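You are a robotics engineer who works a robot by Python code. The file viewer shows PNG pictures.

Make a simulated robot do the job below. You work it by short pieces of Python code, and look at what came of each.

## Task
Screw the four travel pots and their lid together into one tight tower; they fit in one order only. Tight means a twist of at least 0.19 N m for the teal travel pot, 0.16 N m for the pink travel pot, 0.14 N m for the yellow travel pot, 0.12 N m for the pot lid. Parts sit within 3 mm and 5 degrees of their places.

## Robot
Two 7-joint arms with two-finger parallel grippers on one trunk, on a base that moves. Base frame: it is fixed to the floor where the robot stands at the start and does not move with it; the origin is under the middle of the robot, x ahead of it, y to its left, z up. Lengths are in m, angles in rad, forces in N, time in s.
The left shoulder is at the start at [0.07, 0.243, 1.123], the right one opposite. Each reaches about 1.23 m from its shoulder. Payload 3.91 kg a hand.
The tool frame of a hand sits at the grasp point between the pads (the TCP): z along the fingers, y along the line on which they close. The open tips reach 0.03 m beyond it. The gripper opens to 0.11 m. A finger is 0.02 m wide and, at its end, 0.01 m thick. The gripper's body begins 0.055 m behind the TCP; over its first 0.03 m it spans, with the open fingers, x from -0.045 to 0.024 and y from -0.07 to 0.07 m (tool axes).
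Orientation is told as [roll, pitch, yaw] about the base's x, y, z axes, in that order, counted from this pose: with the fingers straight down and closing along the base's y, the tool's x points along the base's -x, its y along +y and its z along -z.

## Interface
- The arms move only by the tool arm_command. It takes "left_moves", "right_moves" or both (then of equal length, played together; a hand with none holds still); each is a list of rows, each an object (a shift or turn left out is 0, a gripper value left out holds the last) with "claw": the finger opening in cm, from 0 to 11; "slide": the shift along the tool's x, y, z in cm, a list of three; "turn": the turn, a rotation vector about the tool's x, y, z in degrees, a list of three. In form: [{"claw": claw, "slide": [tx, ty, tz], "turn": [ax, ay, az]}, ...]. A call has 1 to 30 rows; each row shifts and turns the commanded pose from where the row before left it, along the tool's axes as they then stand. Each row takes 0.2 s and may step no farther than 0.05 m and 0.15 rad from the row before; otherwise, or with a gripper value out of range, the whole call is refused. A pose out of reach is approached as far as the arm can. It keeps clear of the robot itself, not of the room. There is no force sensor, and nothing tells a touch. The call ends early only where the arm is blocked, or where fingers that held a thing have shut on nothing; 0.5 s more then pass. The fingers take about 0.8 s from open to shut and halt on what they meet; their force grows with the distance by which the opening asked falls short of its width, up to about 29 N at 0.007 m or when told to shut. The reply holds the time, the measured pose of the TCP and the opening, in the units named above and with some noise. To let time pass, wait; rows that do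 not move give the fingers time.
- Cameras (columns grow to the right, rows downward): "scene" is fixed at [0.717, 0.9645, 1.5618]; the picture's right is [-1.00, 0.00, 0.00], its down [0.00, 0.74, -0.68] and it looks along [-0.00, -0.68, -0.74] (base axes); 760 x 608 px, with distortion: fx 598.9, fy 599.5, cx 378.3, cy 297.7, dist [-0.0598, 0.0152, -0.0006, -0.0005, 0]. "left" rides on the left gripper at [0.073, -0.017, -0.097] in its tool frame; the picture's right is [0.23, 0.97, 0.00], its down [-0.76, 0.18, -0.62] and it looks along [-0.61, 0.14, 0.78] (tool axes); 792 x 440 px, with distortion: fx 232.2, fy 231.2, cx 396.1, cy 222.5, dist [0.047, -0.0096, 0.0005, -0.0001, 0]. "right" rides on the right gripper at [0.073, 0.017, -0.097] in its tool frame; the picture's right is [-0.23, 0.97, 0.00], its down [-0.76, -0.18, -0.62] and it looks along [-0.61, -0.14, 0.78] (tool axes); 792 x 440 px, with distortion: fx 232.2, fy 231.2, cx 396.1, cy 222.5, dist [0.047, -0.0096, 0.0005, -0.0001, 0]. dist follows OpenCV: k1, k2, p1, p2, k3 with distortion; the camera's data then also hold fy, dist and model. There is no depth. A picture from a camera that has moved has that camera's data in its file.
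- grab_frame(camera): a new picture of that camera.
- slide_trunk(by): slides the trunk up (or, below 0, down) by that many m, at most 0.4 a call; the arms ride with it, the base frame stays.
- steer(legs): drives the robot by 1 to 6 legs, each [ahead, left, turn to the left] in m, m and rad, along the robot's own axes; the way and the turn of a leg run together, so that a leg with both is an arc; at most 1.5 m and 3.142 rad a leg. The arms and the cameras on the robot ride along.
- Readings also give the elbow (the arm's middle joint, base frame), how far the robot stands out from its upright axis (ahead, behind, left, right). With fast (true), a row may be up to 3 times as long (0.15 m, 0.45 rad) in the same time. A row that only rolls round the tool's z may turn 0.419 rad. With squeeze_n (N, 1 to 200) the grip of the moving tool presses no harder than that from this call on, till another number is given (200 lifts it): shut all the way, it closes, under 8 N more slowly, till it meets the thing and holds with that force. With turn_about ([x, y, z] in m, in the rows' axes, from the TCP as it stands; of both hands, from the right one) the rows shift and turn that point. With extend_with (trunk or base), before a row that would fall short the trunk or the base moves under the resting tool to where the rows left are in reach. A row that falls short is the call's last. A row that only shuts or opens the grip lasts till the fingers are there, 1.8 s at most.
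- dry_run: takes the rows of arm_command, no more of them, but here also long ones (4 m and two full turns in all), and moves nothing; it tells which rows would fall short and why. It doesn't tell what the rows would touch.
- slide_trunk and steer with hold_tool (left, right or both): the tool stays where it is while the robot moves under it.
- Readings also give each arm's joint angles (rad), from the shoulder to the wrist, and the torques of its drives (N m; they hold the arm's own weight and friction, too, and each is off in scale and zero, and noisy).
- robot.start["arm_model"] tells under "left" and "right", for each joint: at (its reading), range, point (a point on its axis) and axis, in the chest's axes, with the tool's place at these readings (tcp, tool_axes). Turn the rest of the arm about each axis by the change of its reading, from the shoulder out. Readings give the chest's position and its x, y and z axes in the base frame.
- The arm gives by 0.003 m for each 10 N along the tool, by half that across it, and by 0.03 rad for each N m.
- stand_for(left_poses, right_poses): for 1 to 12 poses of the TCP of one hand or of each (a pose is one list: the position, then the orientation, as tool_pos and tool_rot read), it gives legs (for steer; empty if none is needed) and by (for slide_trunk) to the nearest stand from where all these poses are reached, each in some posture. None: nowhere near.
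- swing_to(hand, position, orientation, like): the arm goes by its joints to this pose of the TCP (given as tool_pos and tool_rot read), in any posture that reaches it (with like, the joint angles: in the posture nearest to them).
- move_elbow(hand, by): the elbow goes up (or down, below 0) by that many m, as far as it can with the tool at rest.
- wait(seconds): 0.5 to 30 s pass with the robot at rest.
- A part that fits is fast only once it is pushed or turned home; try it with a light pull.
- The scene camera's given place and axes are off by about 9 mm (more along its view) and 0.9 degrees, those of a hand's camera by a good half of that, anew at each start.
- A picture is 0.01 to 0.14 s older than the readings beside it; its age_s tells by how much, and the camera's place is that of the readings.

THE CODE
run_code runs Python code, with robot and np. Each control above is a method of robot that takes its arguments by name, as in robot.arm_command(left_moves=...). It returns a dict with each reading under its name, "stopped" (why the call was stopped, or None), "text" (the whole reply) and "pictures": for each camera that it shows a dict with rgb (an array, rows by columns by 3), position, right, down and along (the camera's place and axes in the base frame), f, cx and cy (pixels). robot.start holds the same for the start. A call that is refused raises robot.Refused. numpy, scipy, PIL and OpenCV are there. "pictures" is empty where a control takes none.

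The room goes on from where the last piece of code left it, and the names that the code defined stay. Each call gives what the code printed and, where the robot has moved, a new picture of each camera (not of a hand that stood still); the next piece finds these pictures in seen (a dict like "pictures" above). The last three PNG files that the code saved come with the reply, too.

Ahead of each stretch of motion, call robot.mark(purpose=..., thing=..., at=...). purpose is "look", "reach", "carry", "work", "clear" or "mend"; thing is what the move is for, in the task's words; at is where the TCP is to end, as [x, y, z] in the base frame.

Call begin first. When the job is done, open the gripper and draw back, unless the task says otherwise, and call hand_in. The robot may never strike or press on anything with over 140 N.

Request:
begin()

```text
The code runs in /workdir/runs/start0.
time_s: 0.0
left_tool_pos: [0.5016, 0.4939, 1.0799]
left_tool_rot: [-0.001, 0.0, 0.001]
left_grip_width: 0.1101
left_joint angles: [0.145, 1.63, 0.169, 2.258, 1.813, -1.772, 0.712]
left_joint torques: [14.94, 36.53, 14.86, -2.96, 0.02, -0.4, -0.01]
left_elbow: [0.1008, 0.7803, 1.1661]
right_tool_pos: [0.7386, -0.0272, 1.0659]
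right_tool_rot: [-0.001, 0.002, 0.001]
right_grip_width: 0.1103
right_joint angles: [1.47, 0.492, -1.176, 1.796, -1.588, 1.925, -1.861]
right_joint torques: [50.74, -0.33, 13.93, 2.24, 0.01, -0.13, 0.02]
right_elbow: [0.5622, -0.4652, 1.0914]
trunk travel left (down, up): [-0.568, 0.372]
robot x, y, heading: [-0.002, -0.0014, 0.005]
stands out: [0.796, 0.27, 0.872, 0.553]
chest position: [0.0083, 0.0036, 1.1222]
chest axes: [[1.0, 0.0, -0.0078], [0.0, 1.0, -0.0031], [0.0078, 0.0031, 1.0]]
at 0 s; pictures: scene, right, left
```

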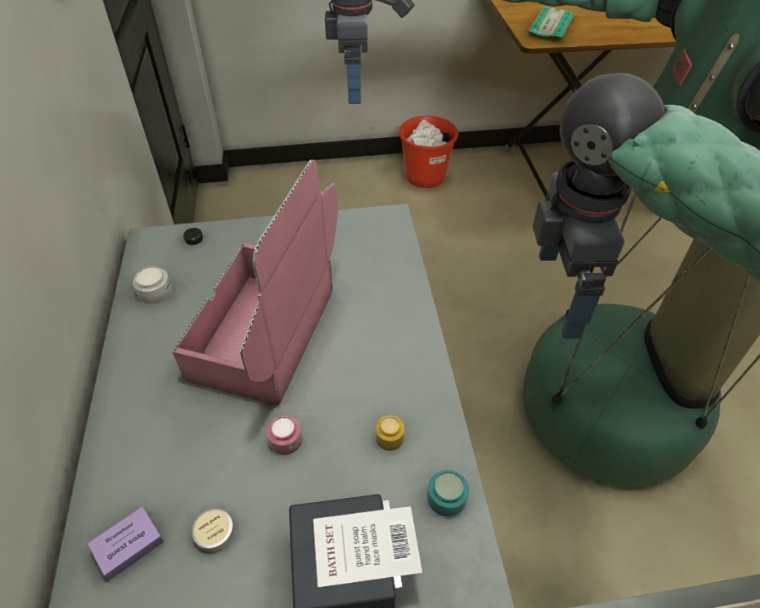

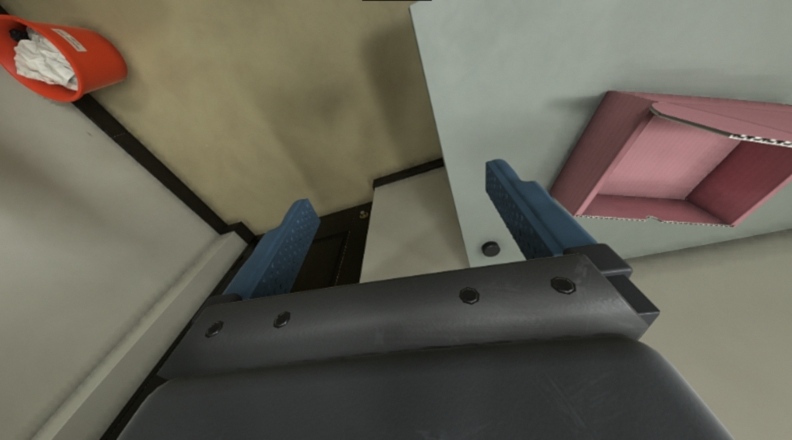

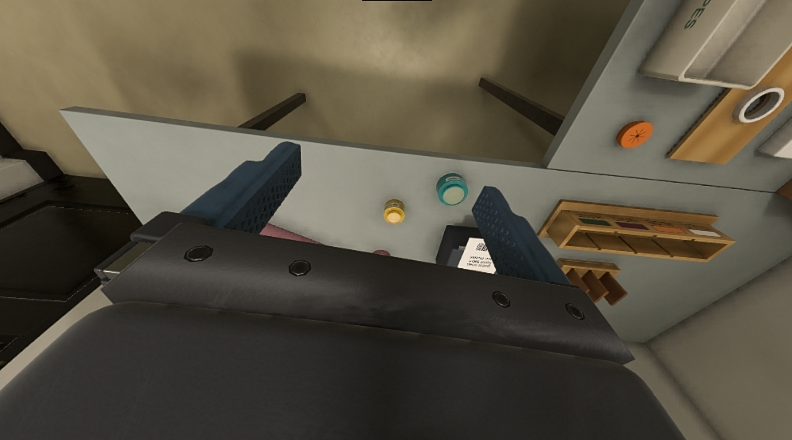

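```python
import cv2, json
from PIL import Image
S=robot.start
print(S.keys())
for k,v in S['pictures'].items():
    print(k,{a:(b if a!='rgb' else b.shape) for a,b in v.items()})
print(S['arm_model'])
print(S['text'])
def crop(p,x0,y0,x1,y1,s,name):
    im=Image.fromarray(p['rgb'] if isinstance(p,dict) else p).crop((x0,y0,x1,y1)).resize(((x1-x0)*s,(y1-y0)*s),Image.BICUBIC); im.save(name)
sc=S['pictures']['scene']
crop(sc,250,390,490,530,5,'a.png')
crop(sc,110,210,230,320,8,'b.png')
crop(S['pictures']['left'],360,160,500,270,7,'c.png')
```

```text
dict_keys(['stopped', 'text', 'time_s', 'left_tool_pos', 'left_tool_rot', 'left_grip_width', 'left_joint angles', 'left_joint torques', 'left_elbow', 'right_tool_pos', 'right_tool_rot', 'right_grip_width', 'right_joint angles', 'right_joint torques', 'right_elbow', 'trunk travel left (down, up)', 'robot x, y, heading', 'stands out', 'chest position', 'chest axes', 'pictures', 'arm_model'])
scene {'position': array([0.717 , 0.9645, 1.5618]), 'right': array([-1.    ,  0.0032,  0.    ]), 'down': array([ 0.0024,  0.7364, -0.6766]), 'along': array([-0.0022, -0.6766, -0.7364]), 'f': 598.9, 'cx': 378.3, 'cy': 297.7, 'fy': 599.5, 'dist': array([-0.0598,  0.0152, -0.0006, -0.0005,  0.    ]), 'model': 'radial', 'age_s': 0.132, 'rgb': (608, 760, 3)}
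right {'position': array([ 0.6659, -0.0083,  1.1631]), 'right': array([ 0.2269,  0.9739, -0.0015]), 'down': array([ 0.7623, -0.1766,  0.6227]), 'along': array([ 0.6062, -0.1425, -0.7825]), 'f': 232.2, 'cx': 396.1, 'cy': 222.5, 'fy': 231.2, 'dist': array([ 0.047 , -0.0096,  0.0005, -0.0001,  0.    ]), 'model': 'radial', 'age_s': 0.132, 'rgb': (440, 792, 3)}
left {'position': array([0.4289, 0.4783, 1.179 ]), 'right': array([-2.268e-01,  9.739e-01,  5.000e-04]), 'down': array([0.7622, 0.1772, 0.6226]), 'along': array([ 0.6063,  0.1416, -0.7826]), 'f': 232.2, 'cx': 396.1, 'cy': 222.5, 'fy': 231.2, 'dist': array([ 0.047 , -0.0096,  0.0005, -0.0001,  0.    ]), 'model': 'radial', 'age_s': 0.135, 'rgb': (440, 792, 3)}
{'left': {'at': [0.14573, 1.63031, 0.16982, 2.25863, 1.81305, -1.77081, 0.71279], 'range': [[-1.15192, 2.96706], [-0.40143, 2.56563], [-2.56563, 2.56563], [0.03491, 2.51327], [-2.86234, 2.86234], [-2.00713, 2.00713], [-3.00197, 3.00197]], 'point': [[0.0612, 0.1523, 0.0017], [0.0612, 0.239, 0.002], [0.0597, 0.4009, 0.012], [0.0915, 0.7783, 0.0472], [0.2315, 0.7041, 0.0894], [0.4821, 0.4861, 0.1593], [0.483, 0.4864, 0.1043]], 'axis': [[0.0, -1.0, -0.0031], [0.9882, -0.0005, 0.1529], [0.0091, -0.998, -0.0619], [0.3174, 0.0616, -0.9463], [-0.7384, 0.6422, -0.2059], [-0.6538, -0.7565, -0.015], [-0.0154, -0.0065, 0.9999]], 'slides': [False, False, False, False, False, False, False], 'tcp': [0.4851, 0.4873, -0.0307], 'tool_axes': [[-0.9999, -0.0001, -0.0154], [-0.0002, 1.0, 0.0065], [0.0154, 0.0065, -0.9999]]}, 'right': {'at': [1.46974, 0.49271, -1.17618, 1.79647, -1.58895, 1.92423, -1.86], 'range': [[-1.15192, 2.96706], [-0.40143, 2.56563], [-2.56563, 2.56563], [0.03491, 2.51327], [-2.86234, 2.86234], [-2.00713, 2.00713], [-3.00197, 3.00197]], 'point': [[0.0612, -0.1594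, 0.0007], [0.0612, -0.246, 0.0004], [0.2035, -0.3227, -0.0131], [0.5531, -0.4715, -0.0319], [0.6306, -0.3385, 0.0245], [0.7197, -0.0339, 0.1449], [0.7205, -0.0336, 0.0899]], 'axis': [[0.0, -1.0, -0.0031], [-0.0931, 0.0031, -0.9956], [0.8772, -0.4727, -0.0836], [-0.095, -0.3416, 0.935], [0.2623, 0.8975, 0.3546], [-0.9584, 0.2851, -0.0127], [0.0147, 0.005, -0.9999]], 'slides': [False, False, False, False, False, False, False], 'tcp': [0.7225, -0.0329, -0.0451], 'tool_axes': [[-0.9999, 0.0, -0.0147], [-0.0001, 1.0, 0.005], [0.0147, 0.005, -0.9999]]}}
time_s: 0.0
left_tool_pos: [0.5016, 0.4939, 1.0799]
left_tool_rot: [-0.001, 0.0, 0.001]
left_grip_width: 0.1101
left_joint angles: [0.145, 1.63, 0.169, 2.258, 1.813, -1.772, 0.712]
left_joint torques: [14.94, 36.53, 14.86, -2.96, 0.02, -0.4, -0.01]
left_elbow: [0.1008, 0.7803, 1.1661]
right_tool_pos: [0.7386, -0.0272, 1.0659]
right_tool_rot: [-0.001, 0.002, 0.001]
right_grip_width: 0.1103
right_joint angles: [1.47, 0.492, -1.176, 1.796, -1.588, 1.925, -1.861]
right_joint torques: [50.74, -0.33, 13.93, 2.24, 0.01, -0.13, 0.02]
right_elbow: [0.5622, -0.4652, 1.0914]
trunk travel left (down, up): [-0.568, 0.372]
robot x, y, heading: [-0.002, -0.0014, 0.005]
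stands out: [0.796, 0.27, 0.872, 0.553]
chest position: [0.0083, 0.0036, 1.1222]
chest axes: [[1.0, 0.0, -0.0078], [0.0, 1.0, -0.0031], [0.0078, 0.0031, 1.0]]
at 0 s; pictures: a.png, b.png, c.png
```

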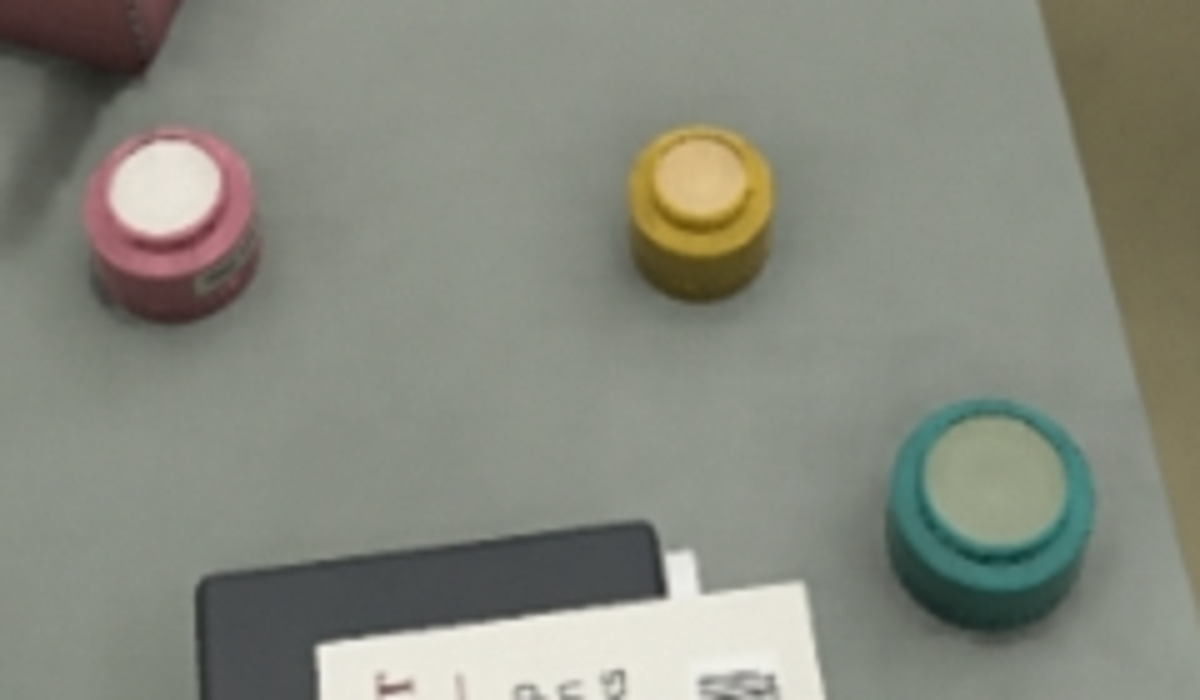

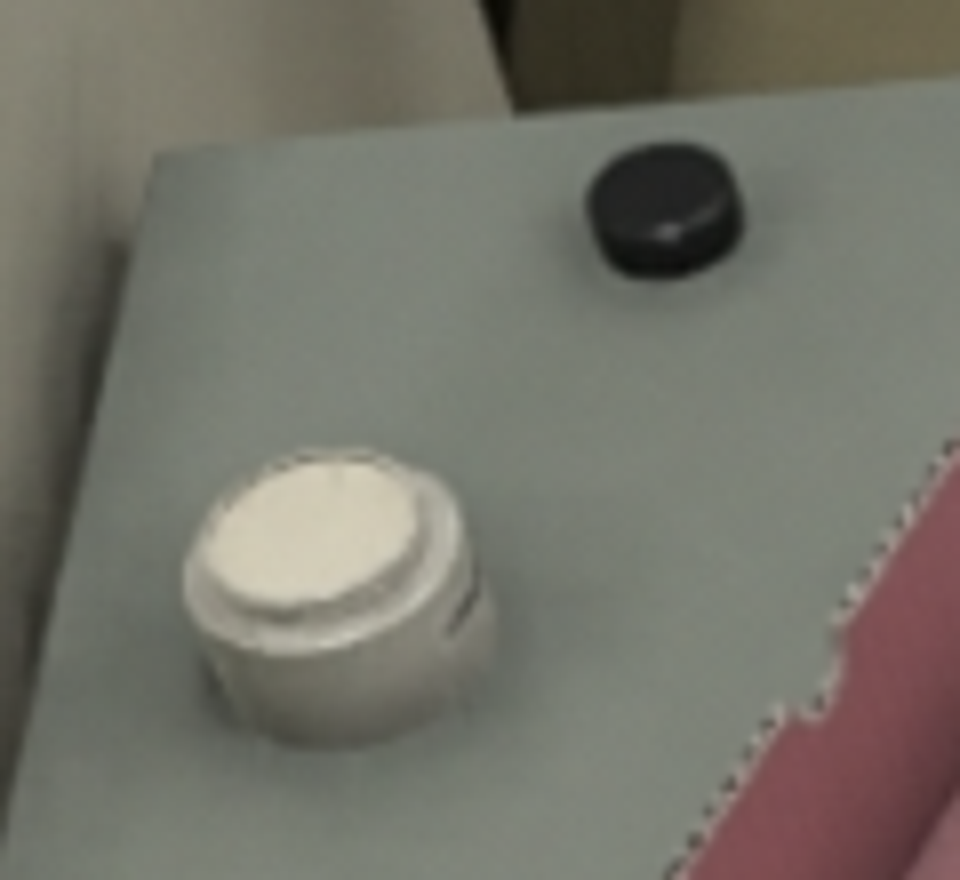

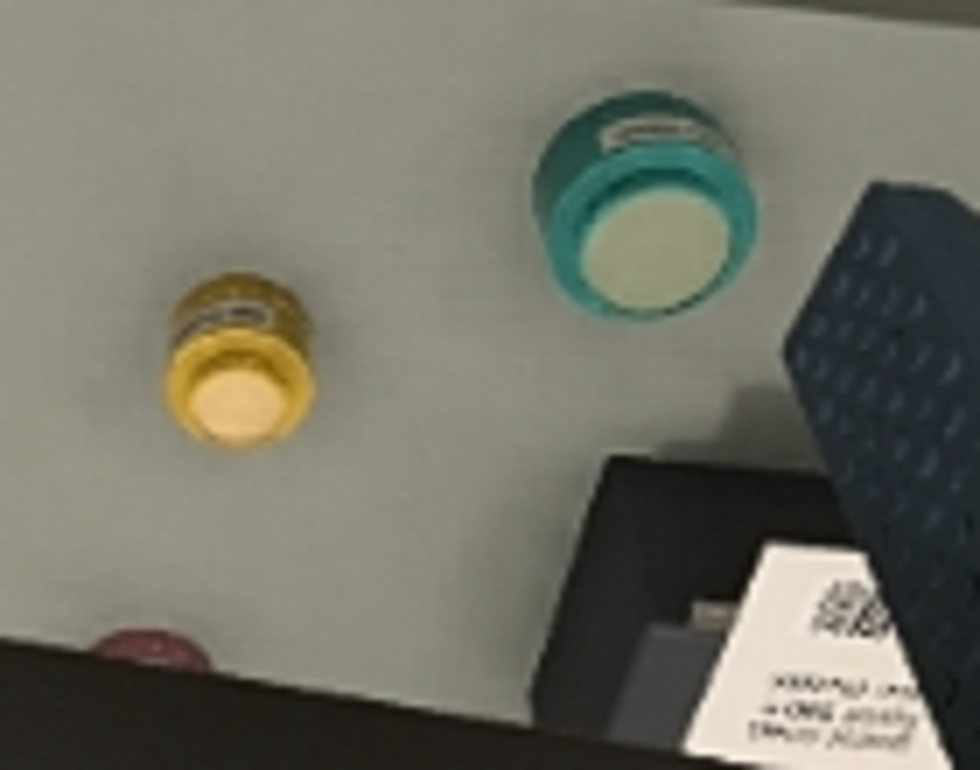

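```python
from scipy.spatial.transform import Rotation as Rot
from scipy.optimize import least_squares
np.set_printoptions(precision=4,suppress=True,linewidth=150)
def Kof(p): return np.array([[p['f'],0,p['cx']],[0,p['fy'],p['cy']],[0,0,1.]])
def Rof(p): return np.array([p['right'],p['down'],p['along']]).T
def ray(p,u,v):
    x=cv2.undistortPoints(np.array([[[u,v]]],float),Kof(p),np.array(p['dist'],float))[0,0]
    d=Rof(p)@np.array([x[0],x[1],1.]); return np.array(p['position']),d/np.linalg.norm(d)
def onz(p,u,v,z):
    o,d=ray(p,u,v); return o+d*(z-o[2])/d[2]
def proj(p,P):
    P=np.atleast_2d(np.array(P,float)); Q=(P-p['position'])@Rof(p)
    return cv2.projectPoints(Q,np.zeros(3),np.zeros(3),Kof(p),np.array(p['dist'],float))[0][:,0]
def tri(obs):
    A=np.zeros((3,3));b=np.zeros(3);rs=[]
    for p,u,v in obs:
        o,d=ray(p,u,v);M=np.eye(3)-np.outer(d,d);A+=M;b+=M@o;rs.append((o,M))
    X=np.linalg.solve(A,b); return X,[float(np.linalg.norm(M@(X-o))) for o,M in rs]
L0=S['pictures']['left'];R0=S['pictures']['right']
print('yel',tri([(sc,389.7,425.3),(L0,393.4,217.4)]))
print('teal',tri([(sc,448.5,485.7),(L0,453.1,194.9)]))
print('lid',tri([(sc,192.4,233.3),(R0,490,249)]))
print('corner',tri([(sc,408,204),(R0,411,6)]),tri([(sc,408,204),(L0,60,109)]),tri([(R0,411,6),(L0,60,109)]))
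crop(R0,400,0,792,300,3,'a.png')
crop(sc,60,140,520,608,2,'b.png')
crop(L0,0,0,792,440,2,'c.png')
```

```text
yel (array([0.6971, 0.5324, 0.8231]), [0.0038640419449455813, 0.003864041944945545])
teal (array([0.6215, 0.6239, 0.8267]), [0.003860516179737922, 0.003860516179737877])
lid (array([1.0657, 0.1059, 0.8055]), [0.004439193681927103, 0.0044391936819272665])
corner (array([0.6504, 0.0125, 0.8038]), [0.003733543888056529, 0.0037335438880564424]) (array([ 0.6507, -0.0283,  0.762 ]), [0.007145961996267814, 0.007145961996267767]) (array([0.6406, 0.0115, 0.7841]), [0.005519139396912654, 0.0055191393969124146])
at 0 s; pictures: a.png, b.png, c.png
```

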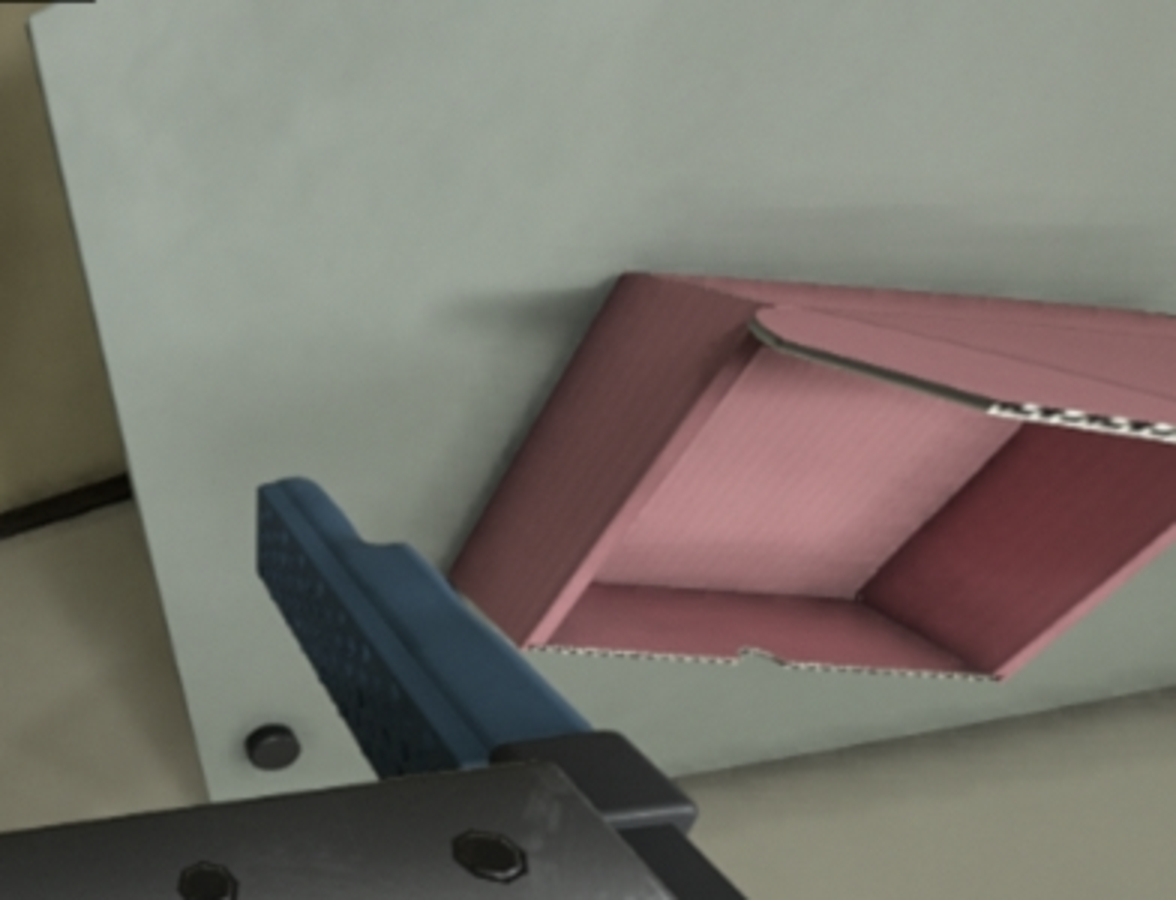

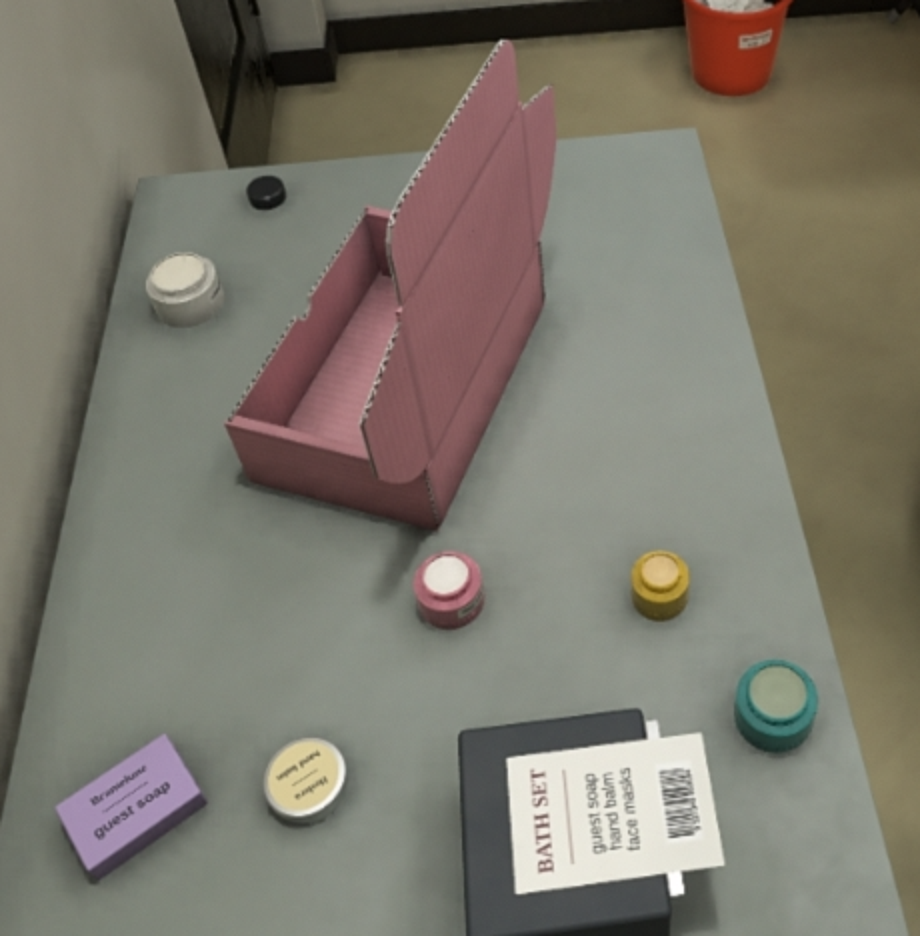

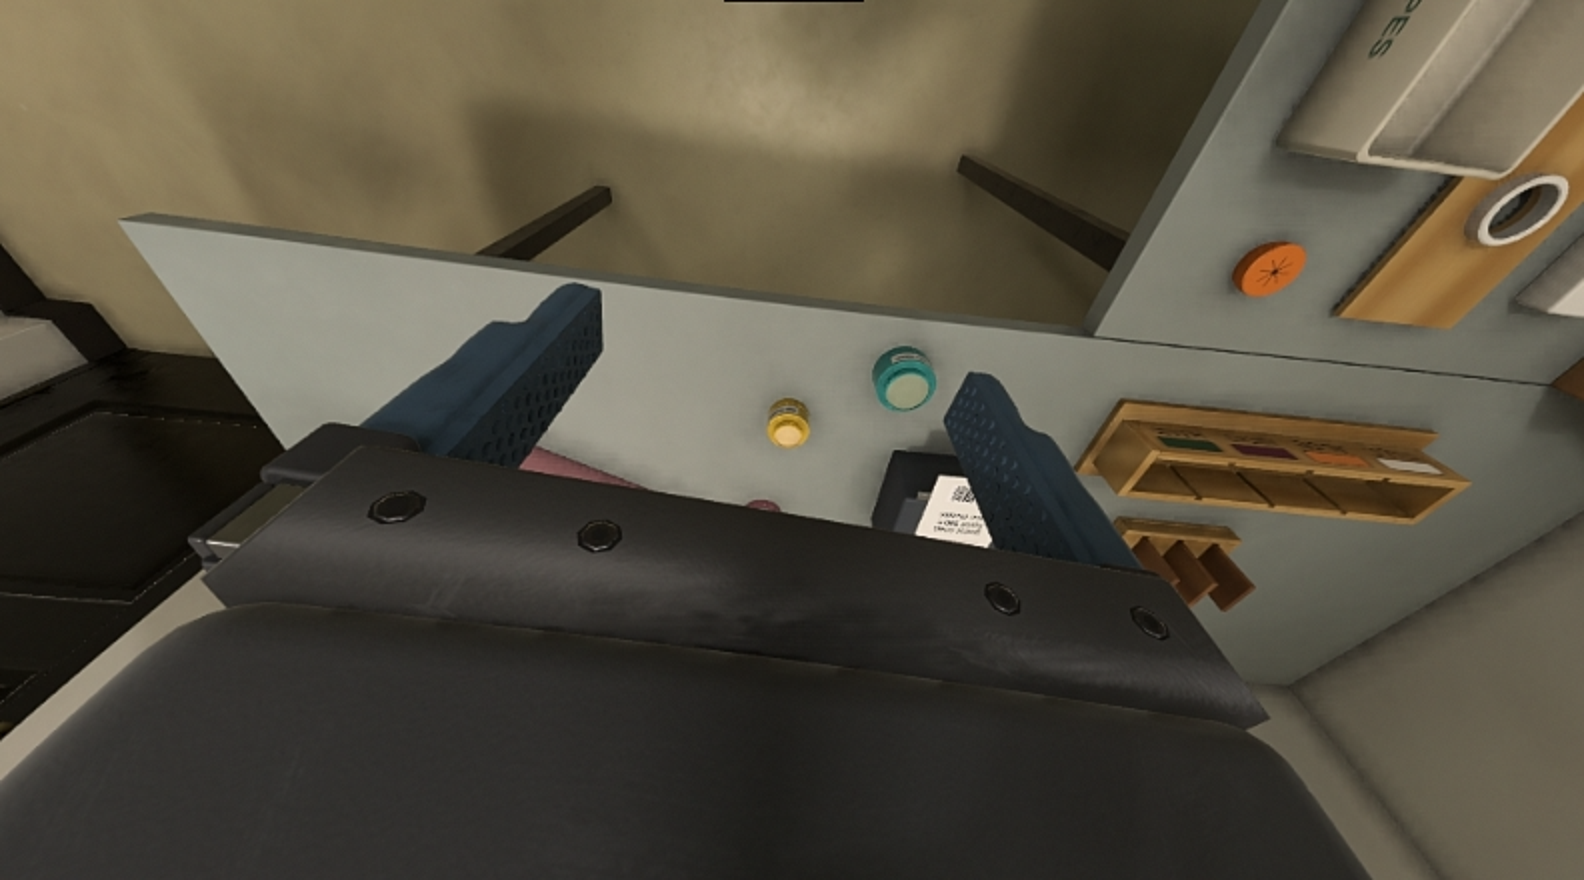

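```python
zt=0.785
for n,(u,v,z) in dict(white=(149,276,0.83),pink=(283,427.5,0.825),yel=(389.7,425.3,0.823),teal=(448.5,485.7,0.827),lid=(192.4,233.3,0.80),
   c1=(408,204,zt),c2=(129,229,zt),e1=(514,606,zt),e2=(52,606,zt),b1=(278,404,zt),b2=(183,380,zt),b3=(332,290,zt),balm=(212,528,zt+.02)).items():
    print(n,onz(sc,u,v,z))
def w(a,b,z): return np.linalg.norm(onz(sc,*a,z)-onz(sc,*b,z))
print('white',w((133,281),(169,278),0.82),w((135.5,277),(162.5,275),0.83))
print('teal',w((428,490),(469,490),0.82),w((434,486),(464,486),0.827))
print('pink',w((267,431),(301,431),0.82),w((271,427),(295,427),0.827))
print('yel',w((376,429),(405,429),0.82),w((380.5,425),(400,425),0.827))
print('lid',w((183.3,235),(202.5,235),0.80))
# box top
for z in (0.95,1.0,1.05): print(z,onz(sc,312,160,z),onz(sc,255,250,z))
print(tri([(sc,243,244),(R0,575,216)]),tri([(sc,174,352),(R0,733,226)]),tri([(sc,332,290),(R0,608,91)]))
print(tri([(sc,381,494),(L0,360+650/7,160+625/7)]))
print(onz(L0,547,168,zt),onz(L0,645,0,zt),onz(L0,447,225,zt),onz(L0,641,342,zt))
help(robot.arm_command)
print([a for a in dir(robot) if not a.startswith('_')])
```

```text
white [1.1115 0.24   0.83  ]
pink [0.8488 0.5334 0.825 ]
yel [0.6996 0.5289 0.823 ]
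teal [0.6245 0.6214 0.827 ]
lid [1.0727 0.095  0.8   ]
c1 [ 0.6526 -0.0109  0.785 ]
c2 [1.2104 0.0638 0.785 ]
e1 [0.5518 0.7582 0.785 ]
e2 [1.1146 0.7606 0.785 ]
b1 [0.8677 0.4694 0.785 ]
b2 [1.0226 0.4256 0.785 ]
b3 [0.7972 0.2319 0.785 ]
balm [0.9289 0.6688 0.805 ]
white 0.06234400843094736 0.046481107123491246
teal 0.05364635038629618 0.0390618645332412
pink 0.04776532086956667 0.033567285170443585
yel 0.04071680975532991 0.02725511485019306
lid 0.03735426419058785
0.95 [0.8311 0.0722 0.95  ] [0.8999 0.3047 0.95  ]
1.0 [0.8218 0.1451 1.    ] [0.8849 0.3586 1.    ]
1.05 [0.8125 0.218  1.05  ] [0.87   0.4125 1.05  ]
(array([0.9433, 0.2082, 0.8725]), [0.0024430895601459677, 0.0024430895601461593]) (array([1.012 , 0.4377, 0.8734]), [0.00040746297426724515, 0.00040746297426722965]) (array([0.7926, 0.2505, 0.8037]), [0.002700774230220228, 0.0027007742302198683])
(array([0.7111, 0.6523, 0.8675]), [0.0021698678048420335, 0.0021698678048419173])
[0.5502 0.7852 0.785 ] [0.3351 0.7613 0.785 ] [0.7158 0.6594 0.785 ] [1.0552 1.4857 0.785 ]
Help on function call in module __main__:

call(**given)

['Refused', 'start']
at 0 s; pictures: none, as the robot has not moved
```

```python
AM=S['arm_model']
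D0=np.diag([-1.,1,-1])
def rpy2R(r): return Rot.from_euler('xyz',r).as_matrix()@D0
def R2rpy(R): return Rot.from_matrix(R@D0).as_euler('xyz')
def fk(h,q,cp=None,cR=None):
    m=AM[h];R=np.eye(3);t=np.zeros(3);pts=[]
    for i in range(7):
        p=np.array(m['point'][i]);a=np.array(m['axis'][i]);a=a/np.linalg.norm(a)
        pts.append(R@p+t)
        Ri=Rot.from_rotvec(a*(q[i]-m['at'][i])).as_matrix()
        t=R@(p-Ri@p)+t;R=R@Ri
    P=R@np.array(m['tcp'])+t;Rt=R@np.array(m['tool_axes']).T;pts=np.array(pts)
    if cp is not None: return cR@P+cp,cR@Rt,pts@cR.T+cp
    return P,Rt,pts
cp0=np.array(S['chest position']);cR0=np.array(S['chest axes']).T
for h in('left','right'):
    P,Rt,pts=fk(h,S[h+'_joint angles'],cp0,cR0);print(P,R2rpy(Rt),pts[3])
    P,Rt,pts=fk(h,S[h+'_joint angles'],cp0,cR0.T);print(P,R2rpy(Rt),pts[3])
fr=[robot.grab_frame(camera='scene') for i in range(8)]
print(fr[0].keys(), fr[0]['text'])
avg=np.mean([f['pictures']['scene']['rgb'] for f in fr],0).astype(np.uint8)
sc0=dict(sc);sc0['rgb']=avg
crop(avg,500,60,700,350,4,'a.png');crop(avg,160,150,360,470,4,'b.png');crop(avg,300,0,430,115,8,'c.png')
for n,(u,v) in dict(hinge_near=(274,373),fold_near=(259,293),fold_far=(320,191),hinge_far=(330,262),top_near=(255,250),top_far=(312,160),flap_a=(241,352),flap_b=(250,378),flap_far=(335,183)).items():
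    print(n,[onz(sc,u,v,z)[:2] for z in (0.865,0.9,0.95,1.0,1.02,1.05,1.1)])
```

```text
[0.4931 0.4912 1.0855] [ 0.0037 -0.0052 -0.    ] [0.1002 0.7821 1.1661]
[0.4936 0.4914 1.0961] [ 0.0099 -0.0208 -0.0001] [0.0995 0.7818 1.1723]
[ 0.7303 -0.0291  1.0718] [ 0.0017 -0.006   0.0016] [ 0.5613 -0.4677  1.0876]
[ 0.731  -0.0289  1.0829] [ 0.0079 -0.0216  0.0015] [ 0.5618 -0.4675  1.0933]
dict_keys(['stopped', 'text', 'taken', 'pictures']) taken
hinge_near [array([0.8635, 0.4689]), array([0.8561, 0.4938]), array([0.8456, 0.5294]), array([0.8351, 0.5649]), array([0.8309, 0.5791]), array([0.8246, 0.6005]), array([0.8141, 0.636 ])]
fold_near [array([0.9051, 0.3135]), array([0.8957, 0.3462]), array([0.8822, 0.3929]), array([0.8687, 0.4397]), array([0.8633, 0.4583]), array([0.8552, 0.4864]), array([0.8417, 0.5331])]
fold_far [array([0.8244, 0.0499]), array([0.819 , 0.0958]), array([0.8113, 0.1614]), array([0.8036, 0.2271]), array([0.8005, 0.2533]), array([0.7959, 0.2927]), array([0.7882, 0.3583])]
hinge_far [array([0.7954, 0.243 ]), array([0.7915, 0.2793]), array([0.7858, 0.3311]), array([0.7802, 0.3828]), array([0.778 , 0.4035]), array([0.7746, 0.4346]), array([0.769 , 0.4864])]
top_near [array([0.9253, 0.213 ]), array([0.9148, 0.2508]), array([0.8999, 0.3047]), array([0.8849, 0.3586]), array([0.879 , 0.3802]), array([0.87  , 0.4125]), array([0.855 , 0.4665])]
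top_far [array([ 0.847 , -0.0518]), array([ 0.8405, -0.0008]), array([0.8311, 0.0722]), array([0.8218, 0.1451]), array([0.8181, 0.1743]), array([0.8125, 0.218 ]), array([0.8032, 0.2909])]
flap_a [array([0.9161, 0.4315]), array([0.9061, 0.4583]), array([0.8918, 0.4965]), array([0.8776, 0.5347]), array([0.8718, 0.55  ]), array([0.8633, 0.573 ]), array([0.849 , 0.6112])]
flap_b [array([0.8965, 0.4775]), array([0.8875, 0.502 ]), array([0.8746, 0.5369]), array([0.8617, 0.5719]), array([0.8566, 0.5858]), array([0.8488, 0.6068]), array([0.8359, 0.6418])]
flap_far [array([0.7971, 0.025 ]), array([0.7931, 0.0722]), array([0.7874, 0.1396]), array([0.7816, 0.207 ]), array([0.7793, 0.234 ]), array([0.7759, 0.2744]), array([0.7701, 0.3418])]
at 0 s; pictures: a.png, b.png, c.png
```

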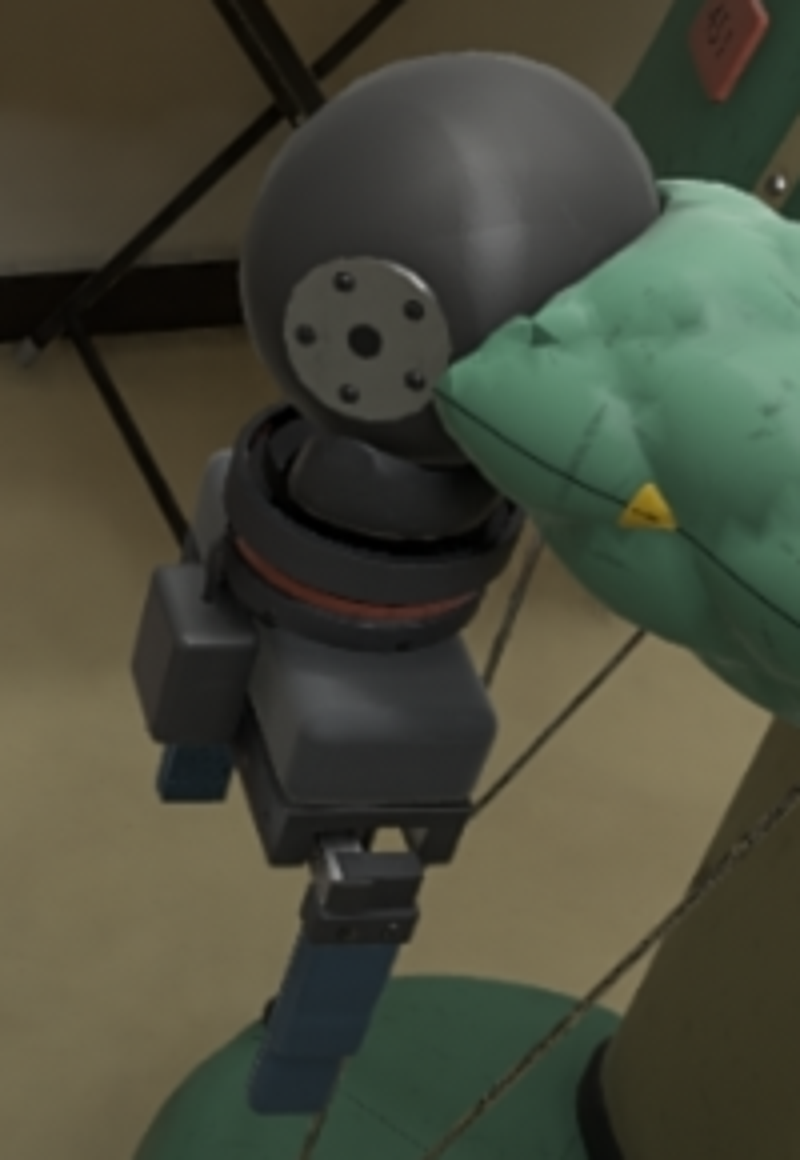

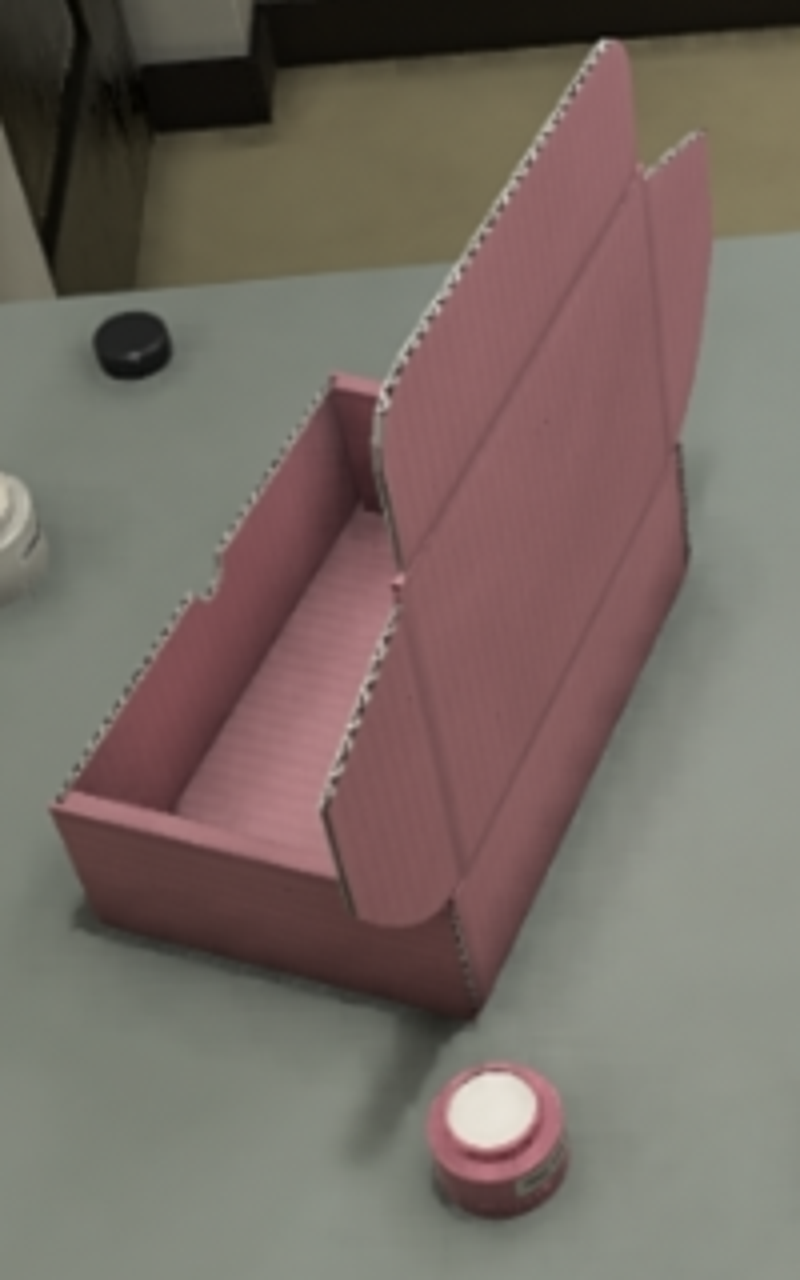

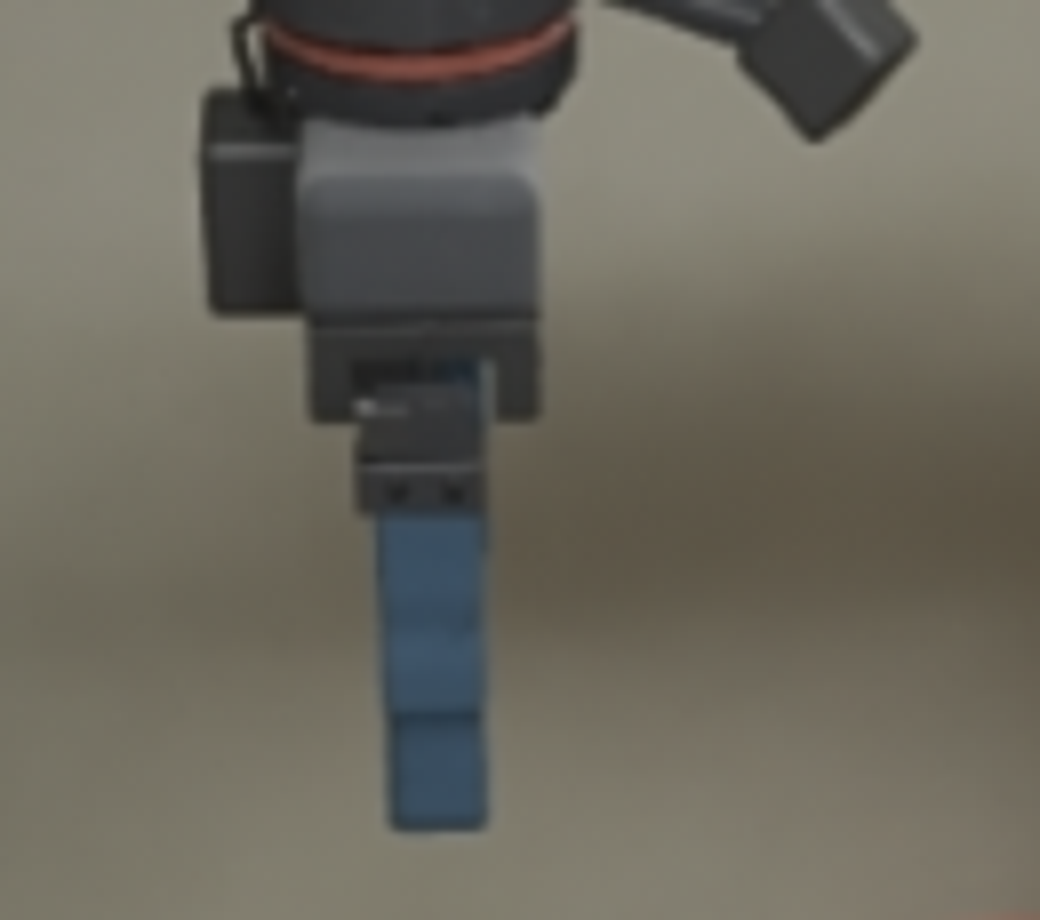

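```python
def Rdown(yaw=0,tilt=0):  # fingers down, leaning ahead (along yaw) by tilt
    return Rot.from_euler('z',yaw).as_matrix()@Rot.from_euler('y',-tilt).as_matrix()@D0
def Rside(yaw,a=0):  # fingers level along yaw, camera up
    z=np.array([np.cos(yaw)*np.cos(a),np.sin(yaw)*np.cos(a),-np.sin(a)]);x=np.array([np.cos(yaw)*np.sin(a),np.sin(yaw)*np.sin(a),np.cos(a)])
    return np.array([x,np.cross(z,x),z]).T
rng=np.random.default_rng(0)
def ik(h,P,R,cp,cR,q0,el=None,wq=0.003):
    rg=np.array(AM[h]['range'])
    def f(q):
        p,r,pts=fk(h,q,cp,cR)
        e=[(p-P)*3,Rot.from_matrix(r@R.T).as_rotvec(),wq*(q-q0)]
        if el is not None: e.append(0.03*(pts[3]-el))
        return np.concatenate(e)
    s=least_squares(f,np.clip(q0,rg[:,0]+.03,rg[:,1]-.03),bounds=(rg[:,0]+.02,rg[:,1]-.02),max_nfev=60)
    return s.x,np.linalg.norm(s.fun[:6]),fk(h,s.x,cp,cR)[2]
lidpts=np.array([[0.797+t*0.066,0.245+t*0.224,z] for t in np.linspace(0,1,12) for z in np.linspace(.8,1.10,12)]+[[0.797+t*0.066,0.245+t*0.224,z] for t in (-.3,-.15,1.15,1.3) for z in np.linspace(.88,1.02,6)])
def segd(a,b,Pn):
    t=np.clip((Pn-a)@(b-a)/((b-a)@(b-a)),0,1);return np.min(np.linalg.norm(Pn-(a+t[:,None]*(b-a)),axis=1))
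print('legs',onz(L0,305,97,0),onz(L0,481,82,0))
qL=np.array(S['left_joint angles']);qR=np.array(S['right_joint angles'])
for (bx,by,bz) in [(0.2,0.1,0.3),(0.22,0.15,0.33)]:
    cp=np.array([bx+.008,by,1.122+bz]);cR=np.eye(3);print('stand',bx,by,bz)
    for n,P,R in [('whiteup',[1.10,.24,1.2],Rdown(.13,.1)),('white',[1.11,.24,.825],Rdown(.13,.1)),('lid',[1.07,.1,.818],Rdown(0)),('tower',[.655,.4,.86],Rdown(0)),('teal',[.62,.62,.825],Rdown(0)),('pink',[.85,.53,.825],Rdown(-.29,.35))]:
        for el in (None,np.array([.5,.6,2.])):
            q,e,pts=ik('left',np.array(P),R,cp,cR,qL,el)
            print(n,q.round(2),round(e,4),pts[3].round(2),'clear',round(segd(pts[3],pts[5],lidpts),3))
    rg=np.array(AM['right']['range'])
    for k in range(6):
        q,e,pts=ik('right',np.array([.64,.398,.805]),Rside(.13),cp,cR,qR if k==0 else rng.uniform(rg[:,0],rg[:,1]))
        print('hold',q.round(2),round(e,4),pts[3].round(2))
print(robot.dry_run(left_moves=[{'slide':[-10,0,5]}])['text'])
```

```text
legs [0.7326 0.1312 0.    ] [0.5011 0.872  0.    ]
stand 0.2 0.1 0.3
whiteup [-1.13  2.55  0.89  1.66  1.83 -1.    1.03] 0.2172 [0.7  0.62 1.6 ] clear 0.37
whiteup [-1.13  2.55  0.89  1.66  1.83 -1.    1.03] 0.2172 [0.7  0.62 1.6 ] clear 0.37
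white [ 0.76  0.3  -0.86  1.11  0.67 -1.45  0.67] 0.0 [0.65 0.47 1.06] clear 0.008
white [ 1.25  0.4  -1.86  1.11  1.39 -1.01  0.95] 0.0015 [0.75 0.52 1.26] clear 0.072
lid [ 0.73  0.11 -0.82  1.07  0.58 -1.57  0.62] 0.0002 [0.65 0.37 1.04] clear 0.013
lid [ 1.11  0.25 -1.62  1.07  1.25 -1.22  0.88] 0.0013 [0.75 0.44 1.19] clear 0.04
tower [-0.    0.91 -0.59  2.2   0.72 -1.57  0.83] 0.0 [0.3  0.75 1.08] clear 0.18
tower [ 0.99  1.13 -1.8   2.2   0.89 -1.15  1.25] 0.0012 [0.49 0.81 1.28] clear 0.18
teal [-0.39  1.22 -0.28  2.04  0.93 -1.16  0.59] 0.0 [0.23 0.84 1.23] clear 0.276
teal [ 1.17  1.42 -2.09  2.04  0.99 -0.83  0.86] 0.0006 [0.37 0.87 1.37] clear 0.276
pink [ 0.11  0.91 -0.49  1.81  0.78 -1.11  0.23] 0.0 [0.34 0.76 1.09] clear 0.097
pink [ 1.57  0.99 -2.5   1.81  0.76 -0.45  1.11] 0.0003 [0.58 0.78 1.4 ] clear 0.097
hold [-0.22 -0.15 -0.94  1.45 -1.94 -0.84 -1.41] 0.0 [ 0.18 -0.03  0.9 ]
hold [ 0.03 -0.02 -1.26  1.45 -1.58 -1.13 -1.48] 0.0001 [ 0.3  -0.1   0.88]
hold [ 2.95  2.55  2.03  2.32 -2.84  1.99 -2.98] 2.9038 [ 0.2  -0.42  0.96]
hold [ 0.33 -0.38  2.46  0.05 -2.84  1.52 -2.98] 1.0298 [0.41 0.04 0.93]
hold [-0.46 -0.38 -0.61  1.45  0.55  0.56  2.08] 0.0001 [0.08 0.08 0.96]
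hold [ 0.33 -0.38  2.46  0.05 -2.84  1.52 -2.98] 1.0298 [0.41 0.04 0.93]
stand 0.22 0.15 0.33
whiteup [-1.13  2.55  0.89  1.74  1.78 -0.94  1.13] 0.3071 [0.72 0.67 1.63] clear 0.374
whiteup [-1.13  2.55  0.89  1.74  1.78 -0.94  1.13] 0.3071 [0.72 0.67 1.63] clear 0.374
white [ 0.73  0.24 -0.88  1.09  0.63 -1.42  0.73] 0.0 [0.67 0.49 1.08] clear 0.007
white [ 1.28  0.31 -2.02  1.09  1.46 -0.92  1.04] 0.0004 [0.79 0.52 1.29] clear 0.103
lid [ 0.69  0.02 -0.78  1.02  0.48 -1.54  0.62] 0.0002 [0.66 0.38 1.05] clear 0.012
lid [ 0.95  0.17 -1.38  1.02  1.02 -1.32  0.86] 0.0017 [0.74 0.44 1.15] clear 0.011
tower [-0.    0.82 -0.67  2.19  0.62 -1.59  0.88] 0.0 [0.32 0.77 1.07] clear 0.18
tower [ 0.95  1.03 -1.84  2.19  0.81 -1.17  1.37] 0.0014 [0.54 0.83 1.27] clear 0.18
teal [-0.36  1.13 -0.36  2.07  0.81 -1.2   0.65] 0.0 [0.24 0.87 1.22] clear 0.276
teal [ 1.47  1.25 -2.55  2.07  0.84 -0.72  1.18] 0.0001 [0.48 0.9  1.41] clear 0.276
pink [ 0.09  0.86 -0.54  1.84  0.68 -1.11  0.3 ] 0.0 [0.36 0.79 1.09] clear 0.097
pink [ 1.37  1.   -2.28  1.84  0.67 -0.57  1.14] 0.0018 [0.59 0.83 1.37] clear 0.097
hold [-0.25 -0.06 -0.95  1.49 -1.95 -0.85 -1.35] 0.0 [ 0.18 -0.03  0.92]
hold [ 0.29 -0.38  2.52  0.05 -2.84  1.57 -2.98] 0.9475 [0.41 0.09 0.96]
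hold [-0.12  0.02 -1.12  1.49 -1.75 -1.01 -1.4 ] 0.0 [ 0.25 -0.07  0.91]
hold [-1.13  2.55  0.6   2.49 -2.84  1.09 -2.98] 2.0969 [ 0.72 -0.38  1.62]
hold [ 1.27 -0.38 -2.55  1.78 -2.71  1.99 -2.98] 0.7799 [0.75 0.13 1.28]
hold [-0.59 -0.38 -0.4   1.57  2.84 -0.43 -0.26] 0.1837 [0.05 0.12 1.02]
every row is in reach
at 0 s; pictures: scene
```

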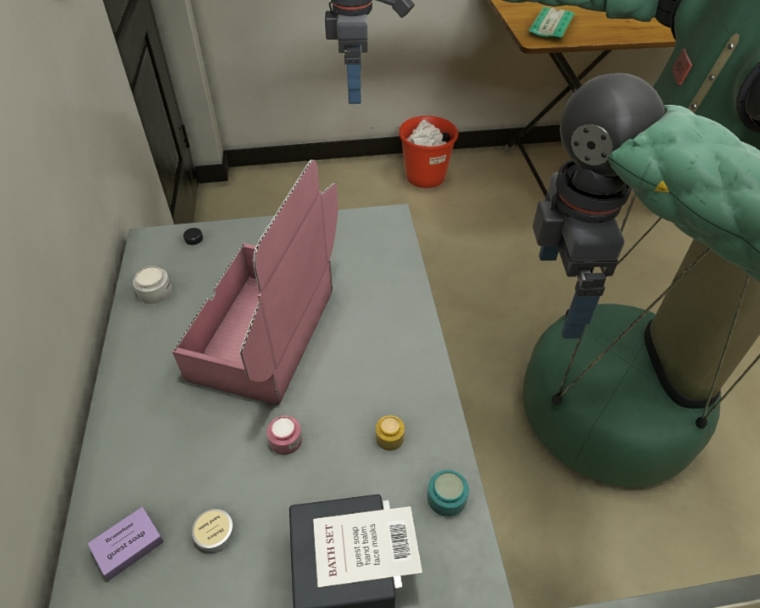

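```python
def ik3(h,P,R,cp,cR,q0,q3):
    rg=np.array(AM[h]['range'])
    def f(q):
        p,r,pts=fk(h,q,cp,cR)
        return np.concatenate([(p-P)*3,Rot.from_matrix(r@R.T).as_rotvec(),[0.05*(q[2]-q3)]])
    s=least_squares(f,np.clip(q0,rg[:,0]+.03,rg[:,1]-.03),bounds=(rg[:,0]+.02,rg[:,1]-.02),max_nfev=60)
    return s.x,np.linalg.norm(s.fun[:6]),fk(h,s.x,cp,cR)[2]
for (bx,by,bz) in [(0.22,0.1,0.32),(0.24,0.15,0.33)]:
    cp=np.array([bx+.015,by,1.118+bz]);cR=np.eye(3);print('stand',bx,by,bz)
    for n,P,R in [('whiteup',[1.06,.24,1.2],Rdown(.13,0)),('white',[1.11,.24,.825],Rdown(.13,0)),('lid',[1.07,.1,.818],Rdown(0)),('tower',[.655,.38,.86],Rdown(0)),('towerup',[.655,.38,1.2],Rdown(0)),('teal',[.62,.62,.825],Rdown(0)),('pink',[.85,.53,.825],Rdown(-.29,.35))]:
        for q3 in (-1.9,-2.3):
            q,e,pts=ik3('left',np.array(P),R,cp,cR,np.array([1.4,.6,-2,1.3,1.2,-1,1]),q3)
            print(n,q.round(2),round(e,4),pts[3].round(2),'clear',round(segd(pts[3],pts[5],lidpts),3))
    for q3 in (-1.3,-1.6,-1.9):
      for P in ([.64,.378,.805],[.54,.365,.86]):
        q,e,pts=ik3('right',np.array(P),Rside(.13),cp,cR,np.array([ 0.03,-0.02,-1.26,1.45,-1.58,-1.13,-1.48]),q3)
        print('hold',q.round(2),round(e,4),pts[3].round(2),pts[5].round(2),segd(pts[3]*[1,1,0],pts[5]*[1,1,0],np.array([[bx,by,0]])))
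```

```text
stand 0.22 0.1 0.32
whiteup [ 1.73  0.61 -1.9   1.62  1.7  -1.33  1.1 ] 0.0 [0.76 0.62 1.5 ] clear 0.349
whiteup [ 1.99  0.48 -2.3   1.62  1.97 -1.06  1.02] 0.0 [0.76 0.56 1.62] clear 0.379
white [ 1.25  0.4  -1.9   1.11  1.49 -1.04  0.91] 0.0 [0.78 0.52 1.27] clear 0.092
white [ 1.43  0.3  -2.3   1.11  1.84 -0.83  0.89] 0.0 [0.81 0.47 1.35] clear 0.145
lid [ 1.23  0.25 -1.9   1.13  1.43 -1.07  0.97] 0.0 [0.8  0.44 1.25] clear 0.095
lid [ 1.42  0.14 -2.3   1.13  1.79 -0.83  0.96] 0.0 [0.83 0.39 1.34] clear 0.156
tower [ 1.02  1.09 -1.9   2.22  0.82 -1.13  1.34] 0.0 [0.53 0.8  1.29] clear 0.175
tower [ 1.35  0.99 -2.3   2.22  0.82 -0.98  1.51] 0.0 [0.6  0.78 1.35] clear 0.175
towerup [ 1.73  1.25 -1.9   2.49  1.52 -1.43  1.24] 0.1018 [0.5  0.84 1.46] clear 0.318
towerup [ 2.08  1.17 -2.3   2.49  1.55 -1.28  1.25] 0.1018 [0.51 0.83 1.54] clear 0.318
teal [ 0.95  1.44 -1.9   2.05  0.93 -0.82  0.88] 0.0 [0.37 0.87 1.37] clear 0.276
teal [ 1.31  1.41 -2.3   2.05  0.93 -0.77  0.93] 0.0 [0.4  0.87 1.39] clear 0.276
pink [ 1.1   1.16 -1.9   1.84  0.8  -0.64  0.8 ] 0.0 [0.51 0.82 1.32] clear 0.097
pink [ 1.4   1.08 -2.3   1.84  0.73 -0.53  1.02] 0.0 [0.57 0.8  1.37] clear 0.097
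hold [ 0.01  0.02 -1.3   1.47 -1.59 -1.17 -1.45] 0.0 [ 0.32 -0.12  0.9 ] [0.45 0.35 0.8 ] 0.15387991023104053
hold [-0.16  0.06 -1.3   1.66 -1.71 -1.17 -1.56] 0.0 [ 0.22 -0.14  0.9 ] [0.35 0.34 0.86] 0.06503668392461934
hold [ 0.26  0.05 -1.6   1.47 -1.33 -1.43 -1.42] 0.0 [ 0.44 -0.13  0.91] [0.45 0.35 0.8 ] 0.22361944034944092
hold [ 0.11  0.09 -1.6   1.66 -1.45 -1.47 -1.56] 0.0 [ 0.36 -0.16  0.9 ] [0.35 0.34 0.86] 0.13618595910424458
hold [ 0.5   0.01 -1.9   1.47 -1.05 -1.68 -1.32] 0.0 [ 0.55 -0.11  0.96] [0.45 0.35 0.8 ] 0.27793200709889426
hold [ 0.39  0.04 -1.9   1.66 -1.19 -1.76 -1.49] 0.0 [ 0.5  -0.13  0.93] [0.35 0.34 0.86] 0.1957023136449573
stand 0.24 0.15 0.33
whiteup [ 1.72  0.55 -1.9   1.65  1.69 -1.31  1.19] 0.0 [0.79 0.64 1.51] clear 0.355
whiteup [ 1.98  0.42 -2.3   1.65  1.97 -1.03  1.11] 0.0 [0.79 0.58 1.63] clear 0.383
white [ 1.23  0.35 -1.9   1.13  1.45 -1.04  1.  ] 0.0 [0.8  0.54 1.27] clear 0.098
white [ 1.42  0.25 -2.3   1.13  1.8  -0.82  0.98] 0.0 [0.84 0.49 1.35] clear 0.154
lid [ 1.21  0.19 -1.9   1.12  1.4  -1.07  1.04] 0.0 [0.82 0.46 1.25] clear 0.1
lid [ 1.4   0.08 -2.3   1.12  1.77 -0.83  1.03] 0.0 [0.85 0.4  1.34] clear 0.162
tower [ 0.98  1.   -1.9   2.23  0.76 -1.18  1.46] 0.0 [0.58 0.83 1.26] clear 0.175
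tower [ 1.31  0.89 -2.3   2.23  0.77 -1.01  1.65] 0.0 [0.66 0.79 1.34] clear 0.175
towerup [ 1.69  1.1  -1.9   2.49  1.51 -1.41  1.38] 0.1551 [0.59 0.85 1.47] clear 0.305
towerup [ 2.05  1.   -2.3   2.49  1.56 -1.19  1.39] 0.1551 [0.61 0.83 1.58] clear 0.305
teal [ 0.9   1.39 -1.9   2.11  0.82 -0.86  1.03] 0.0 [0.41 0.92 1.36] clear 0.276
teal [ 1.25  1.35 -2.3   2.11  0.8  -0.79  1.11] 0.0 [0.45 0.91 1.38] clear 0.276
pink [ 1.07  1.12 -1.9   1.89  0.68 -0.7   0.95] 0.0 [0.55 0.86 1.31] clear 0.097
pink [ 1.37  1.03 -2.3   1.89  0.61 -0.59  1.18] 0.0 [0.61 0.84 1.37] clear 0.097
hold [-0.02  0.11 -1.3   1.55 -1.61 -1.17 -1.43] 0.0 [ 0.32 -0.12  0.91] [0.45 0.35 0.8 ] 0.14898108224713041
hold [-0.19  0.15 -1.3   1.73 -1.73 -1.18 -1.53] 0.0 [ 0.23 -0.14  0.92] [0.35 0.34 0.86] 0.060126707729351976
hold [ 0.22  0.14 -1.6   1.55 -1.36 -1.43 -1.41] 0.0 [ 0.44 -0.13  0.92] [0.45 0.35 0.8 ] 0.20616653317214667
hold [ 0.08  0.19 -1.6   1.73 -1.49 -1.47 -1.54] 0.0 [ 0.36 -0.16  0.91] [0.35 0.34 0.86] 0.11539429012461787
hold [ 0.46  0.1  -1.9   1.55 -1.11 -1.68 -1.32] 0.0 [ 0.55 -0.11  0.96] [0.45 0.35 0.8 ] 0.24981006305030734
hold [ 0.35  0.14 -1.9   1.73 -1.26 -1.75 -1.48] 0.0 [ 0.49 -0.13  0.94] [0.35 0.34 0.86] 0.16176241703588037
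at 0 s; pictures: none, as the robot has not moved
```

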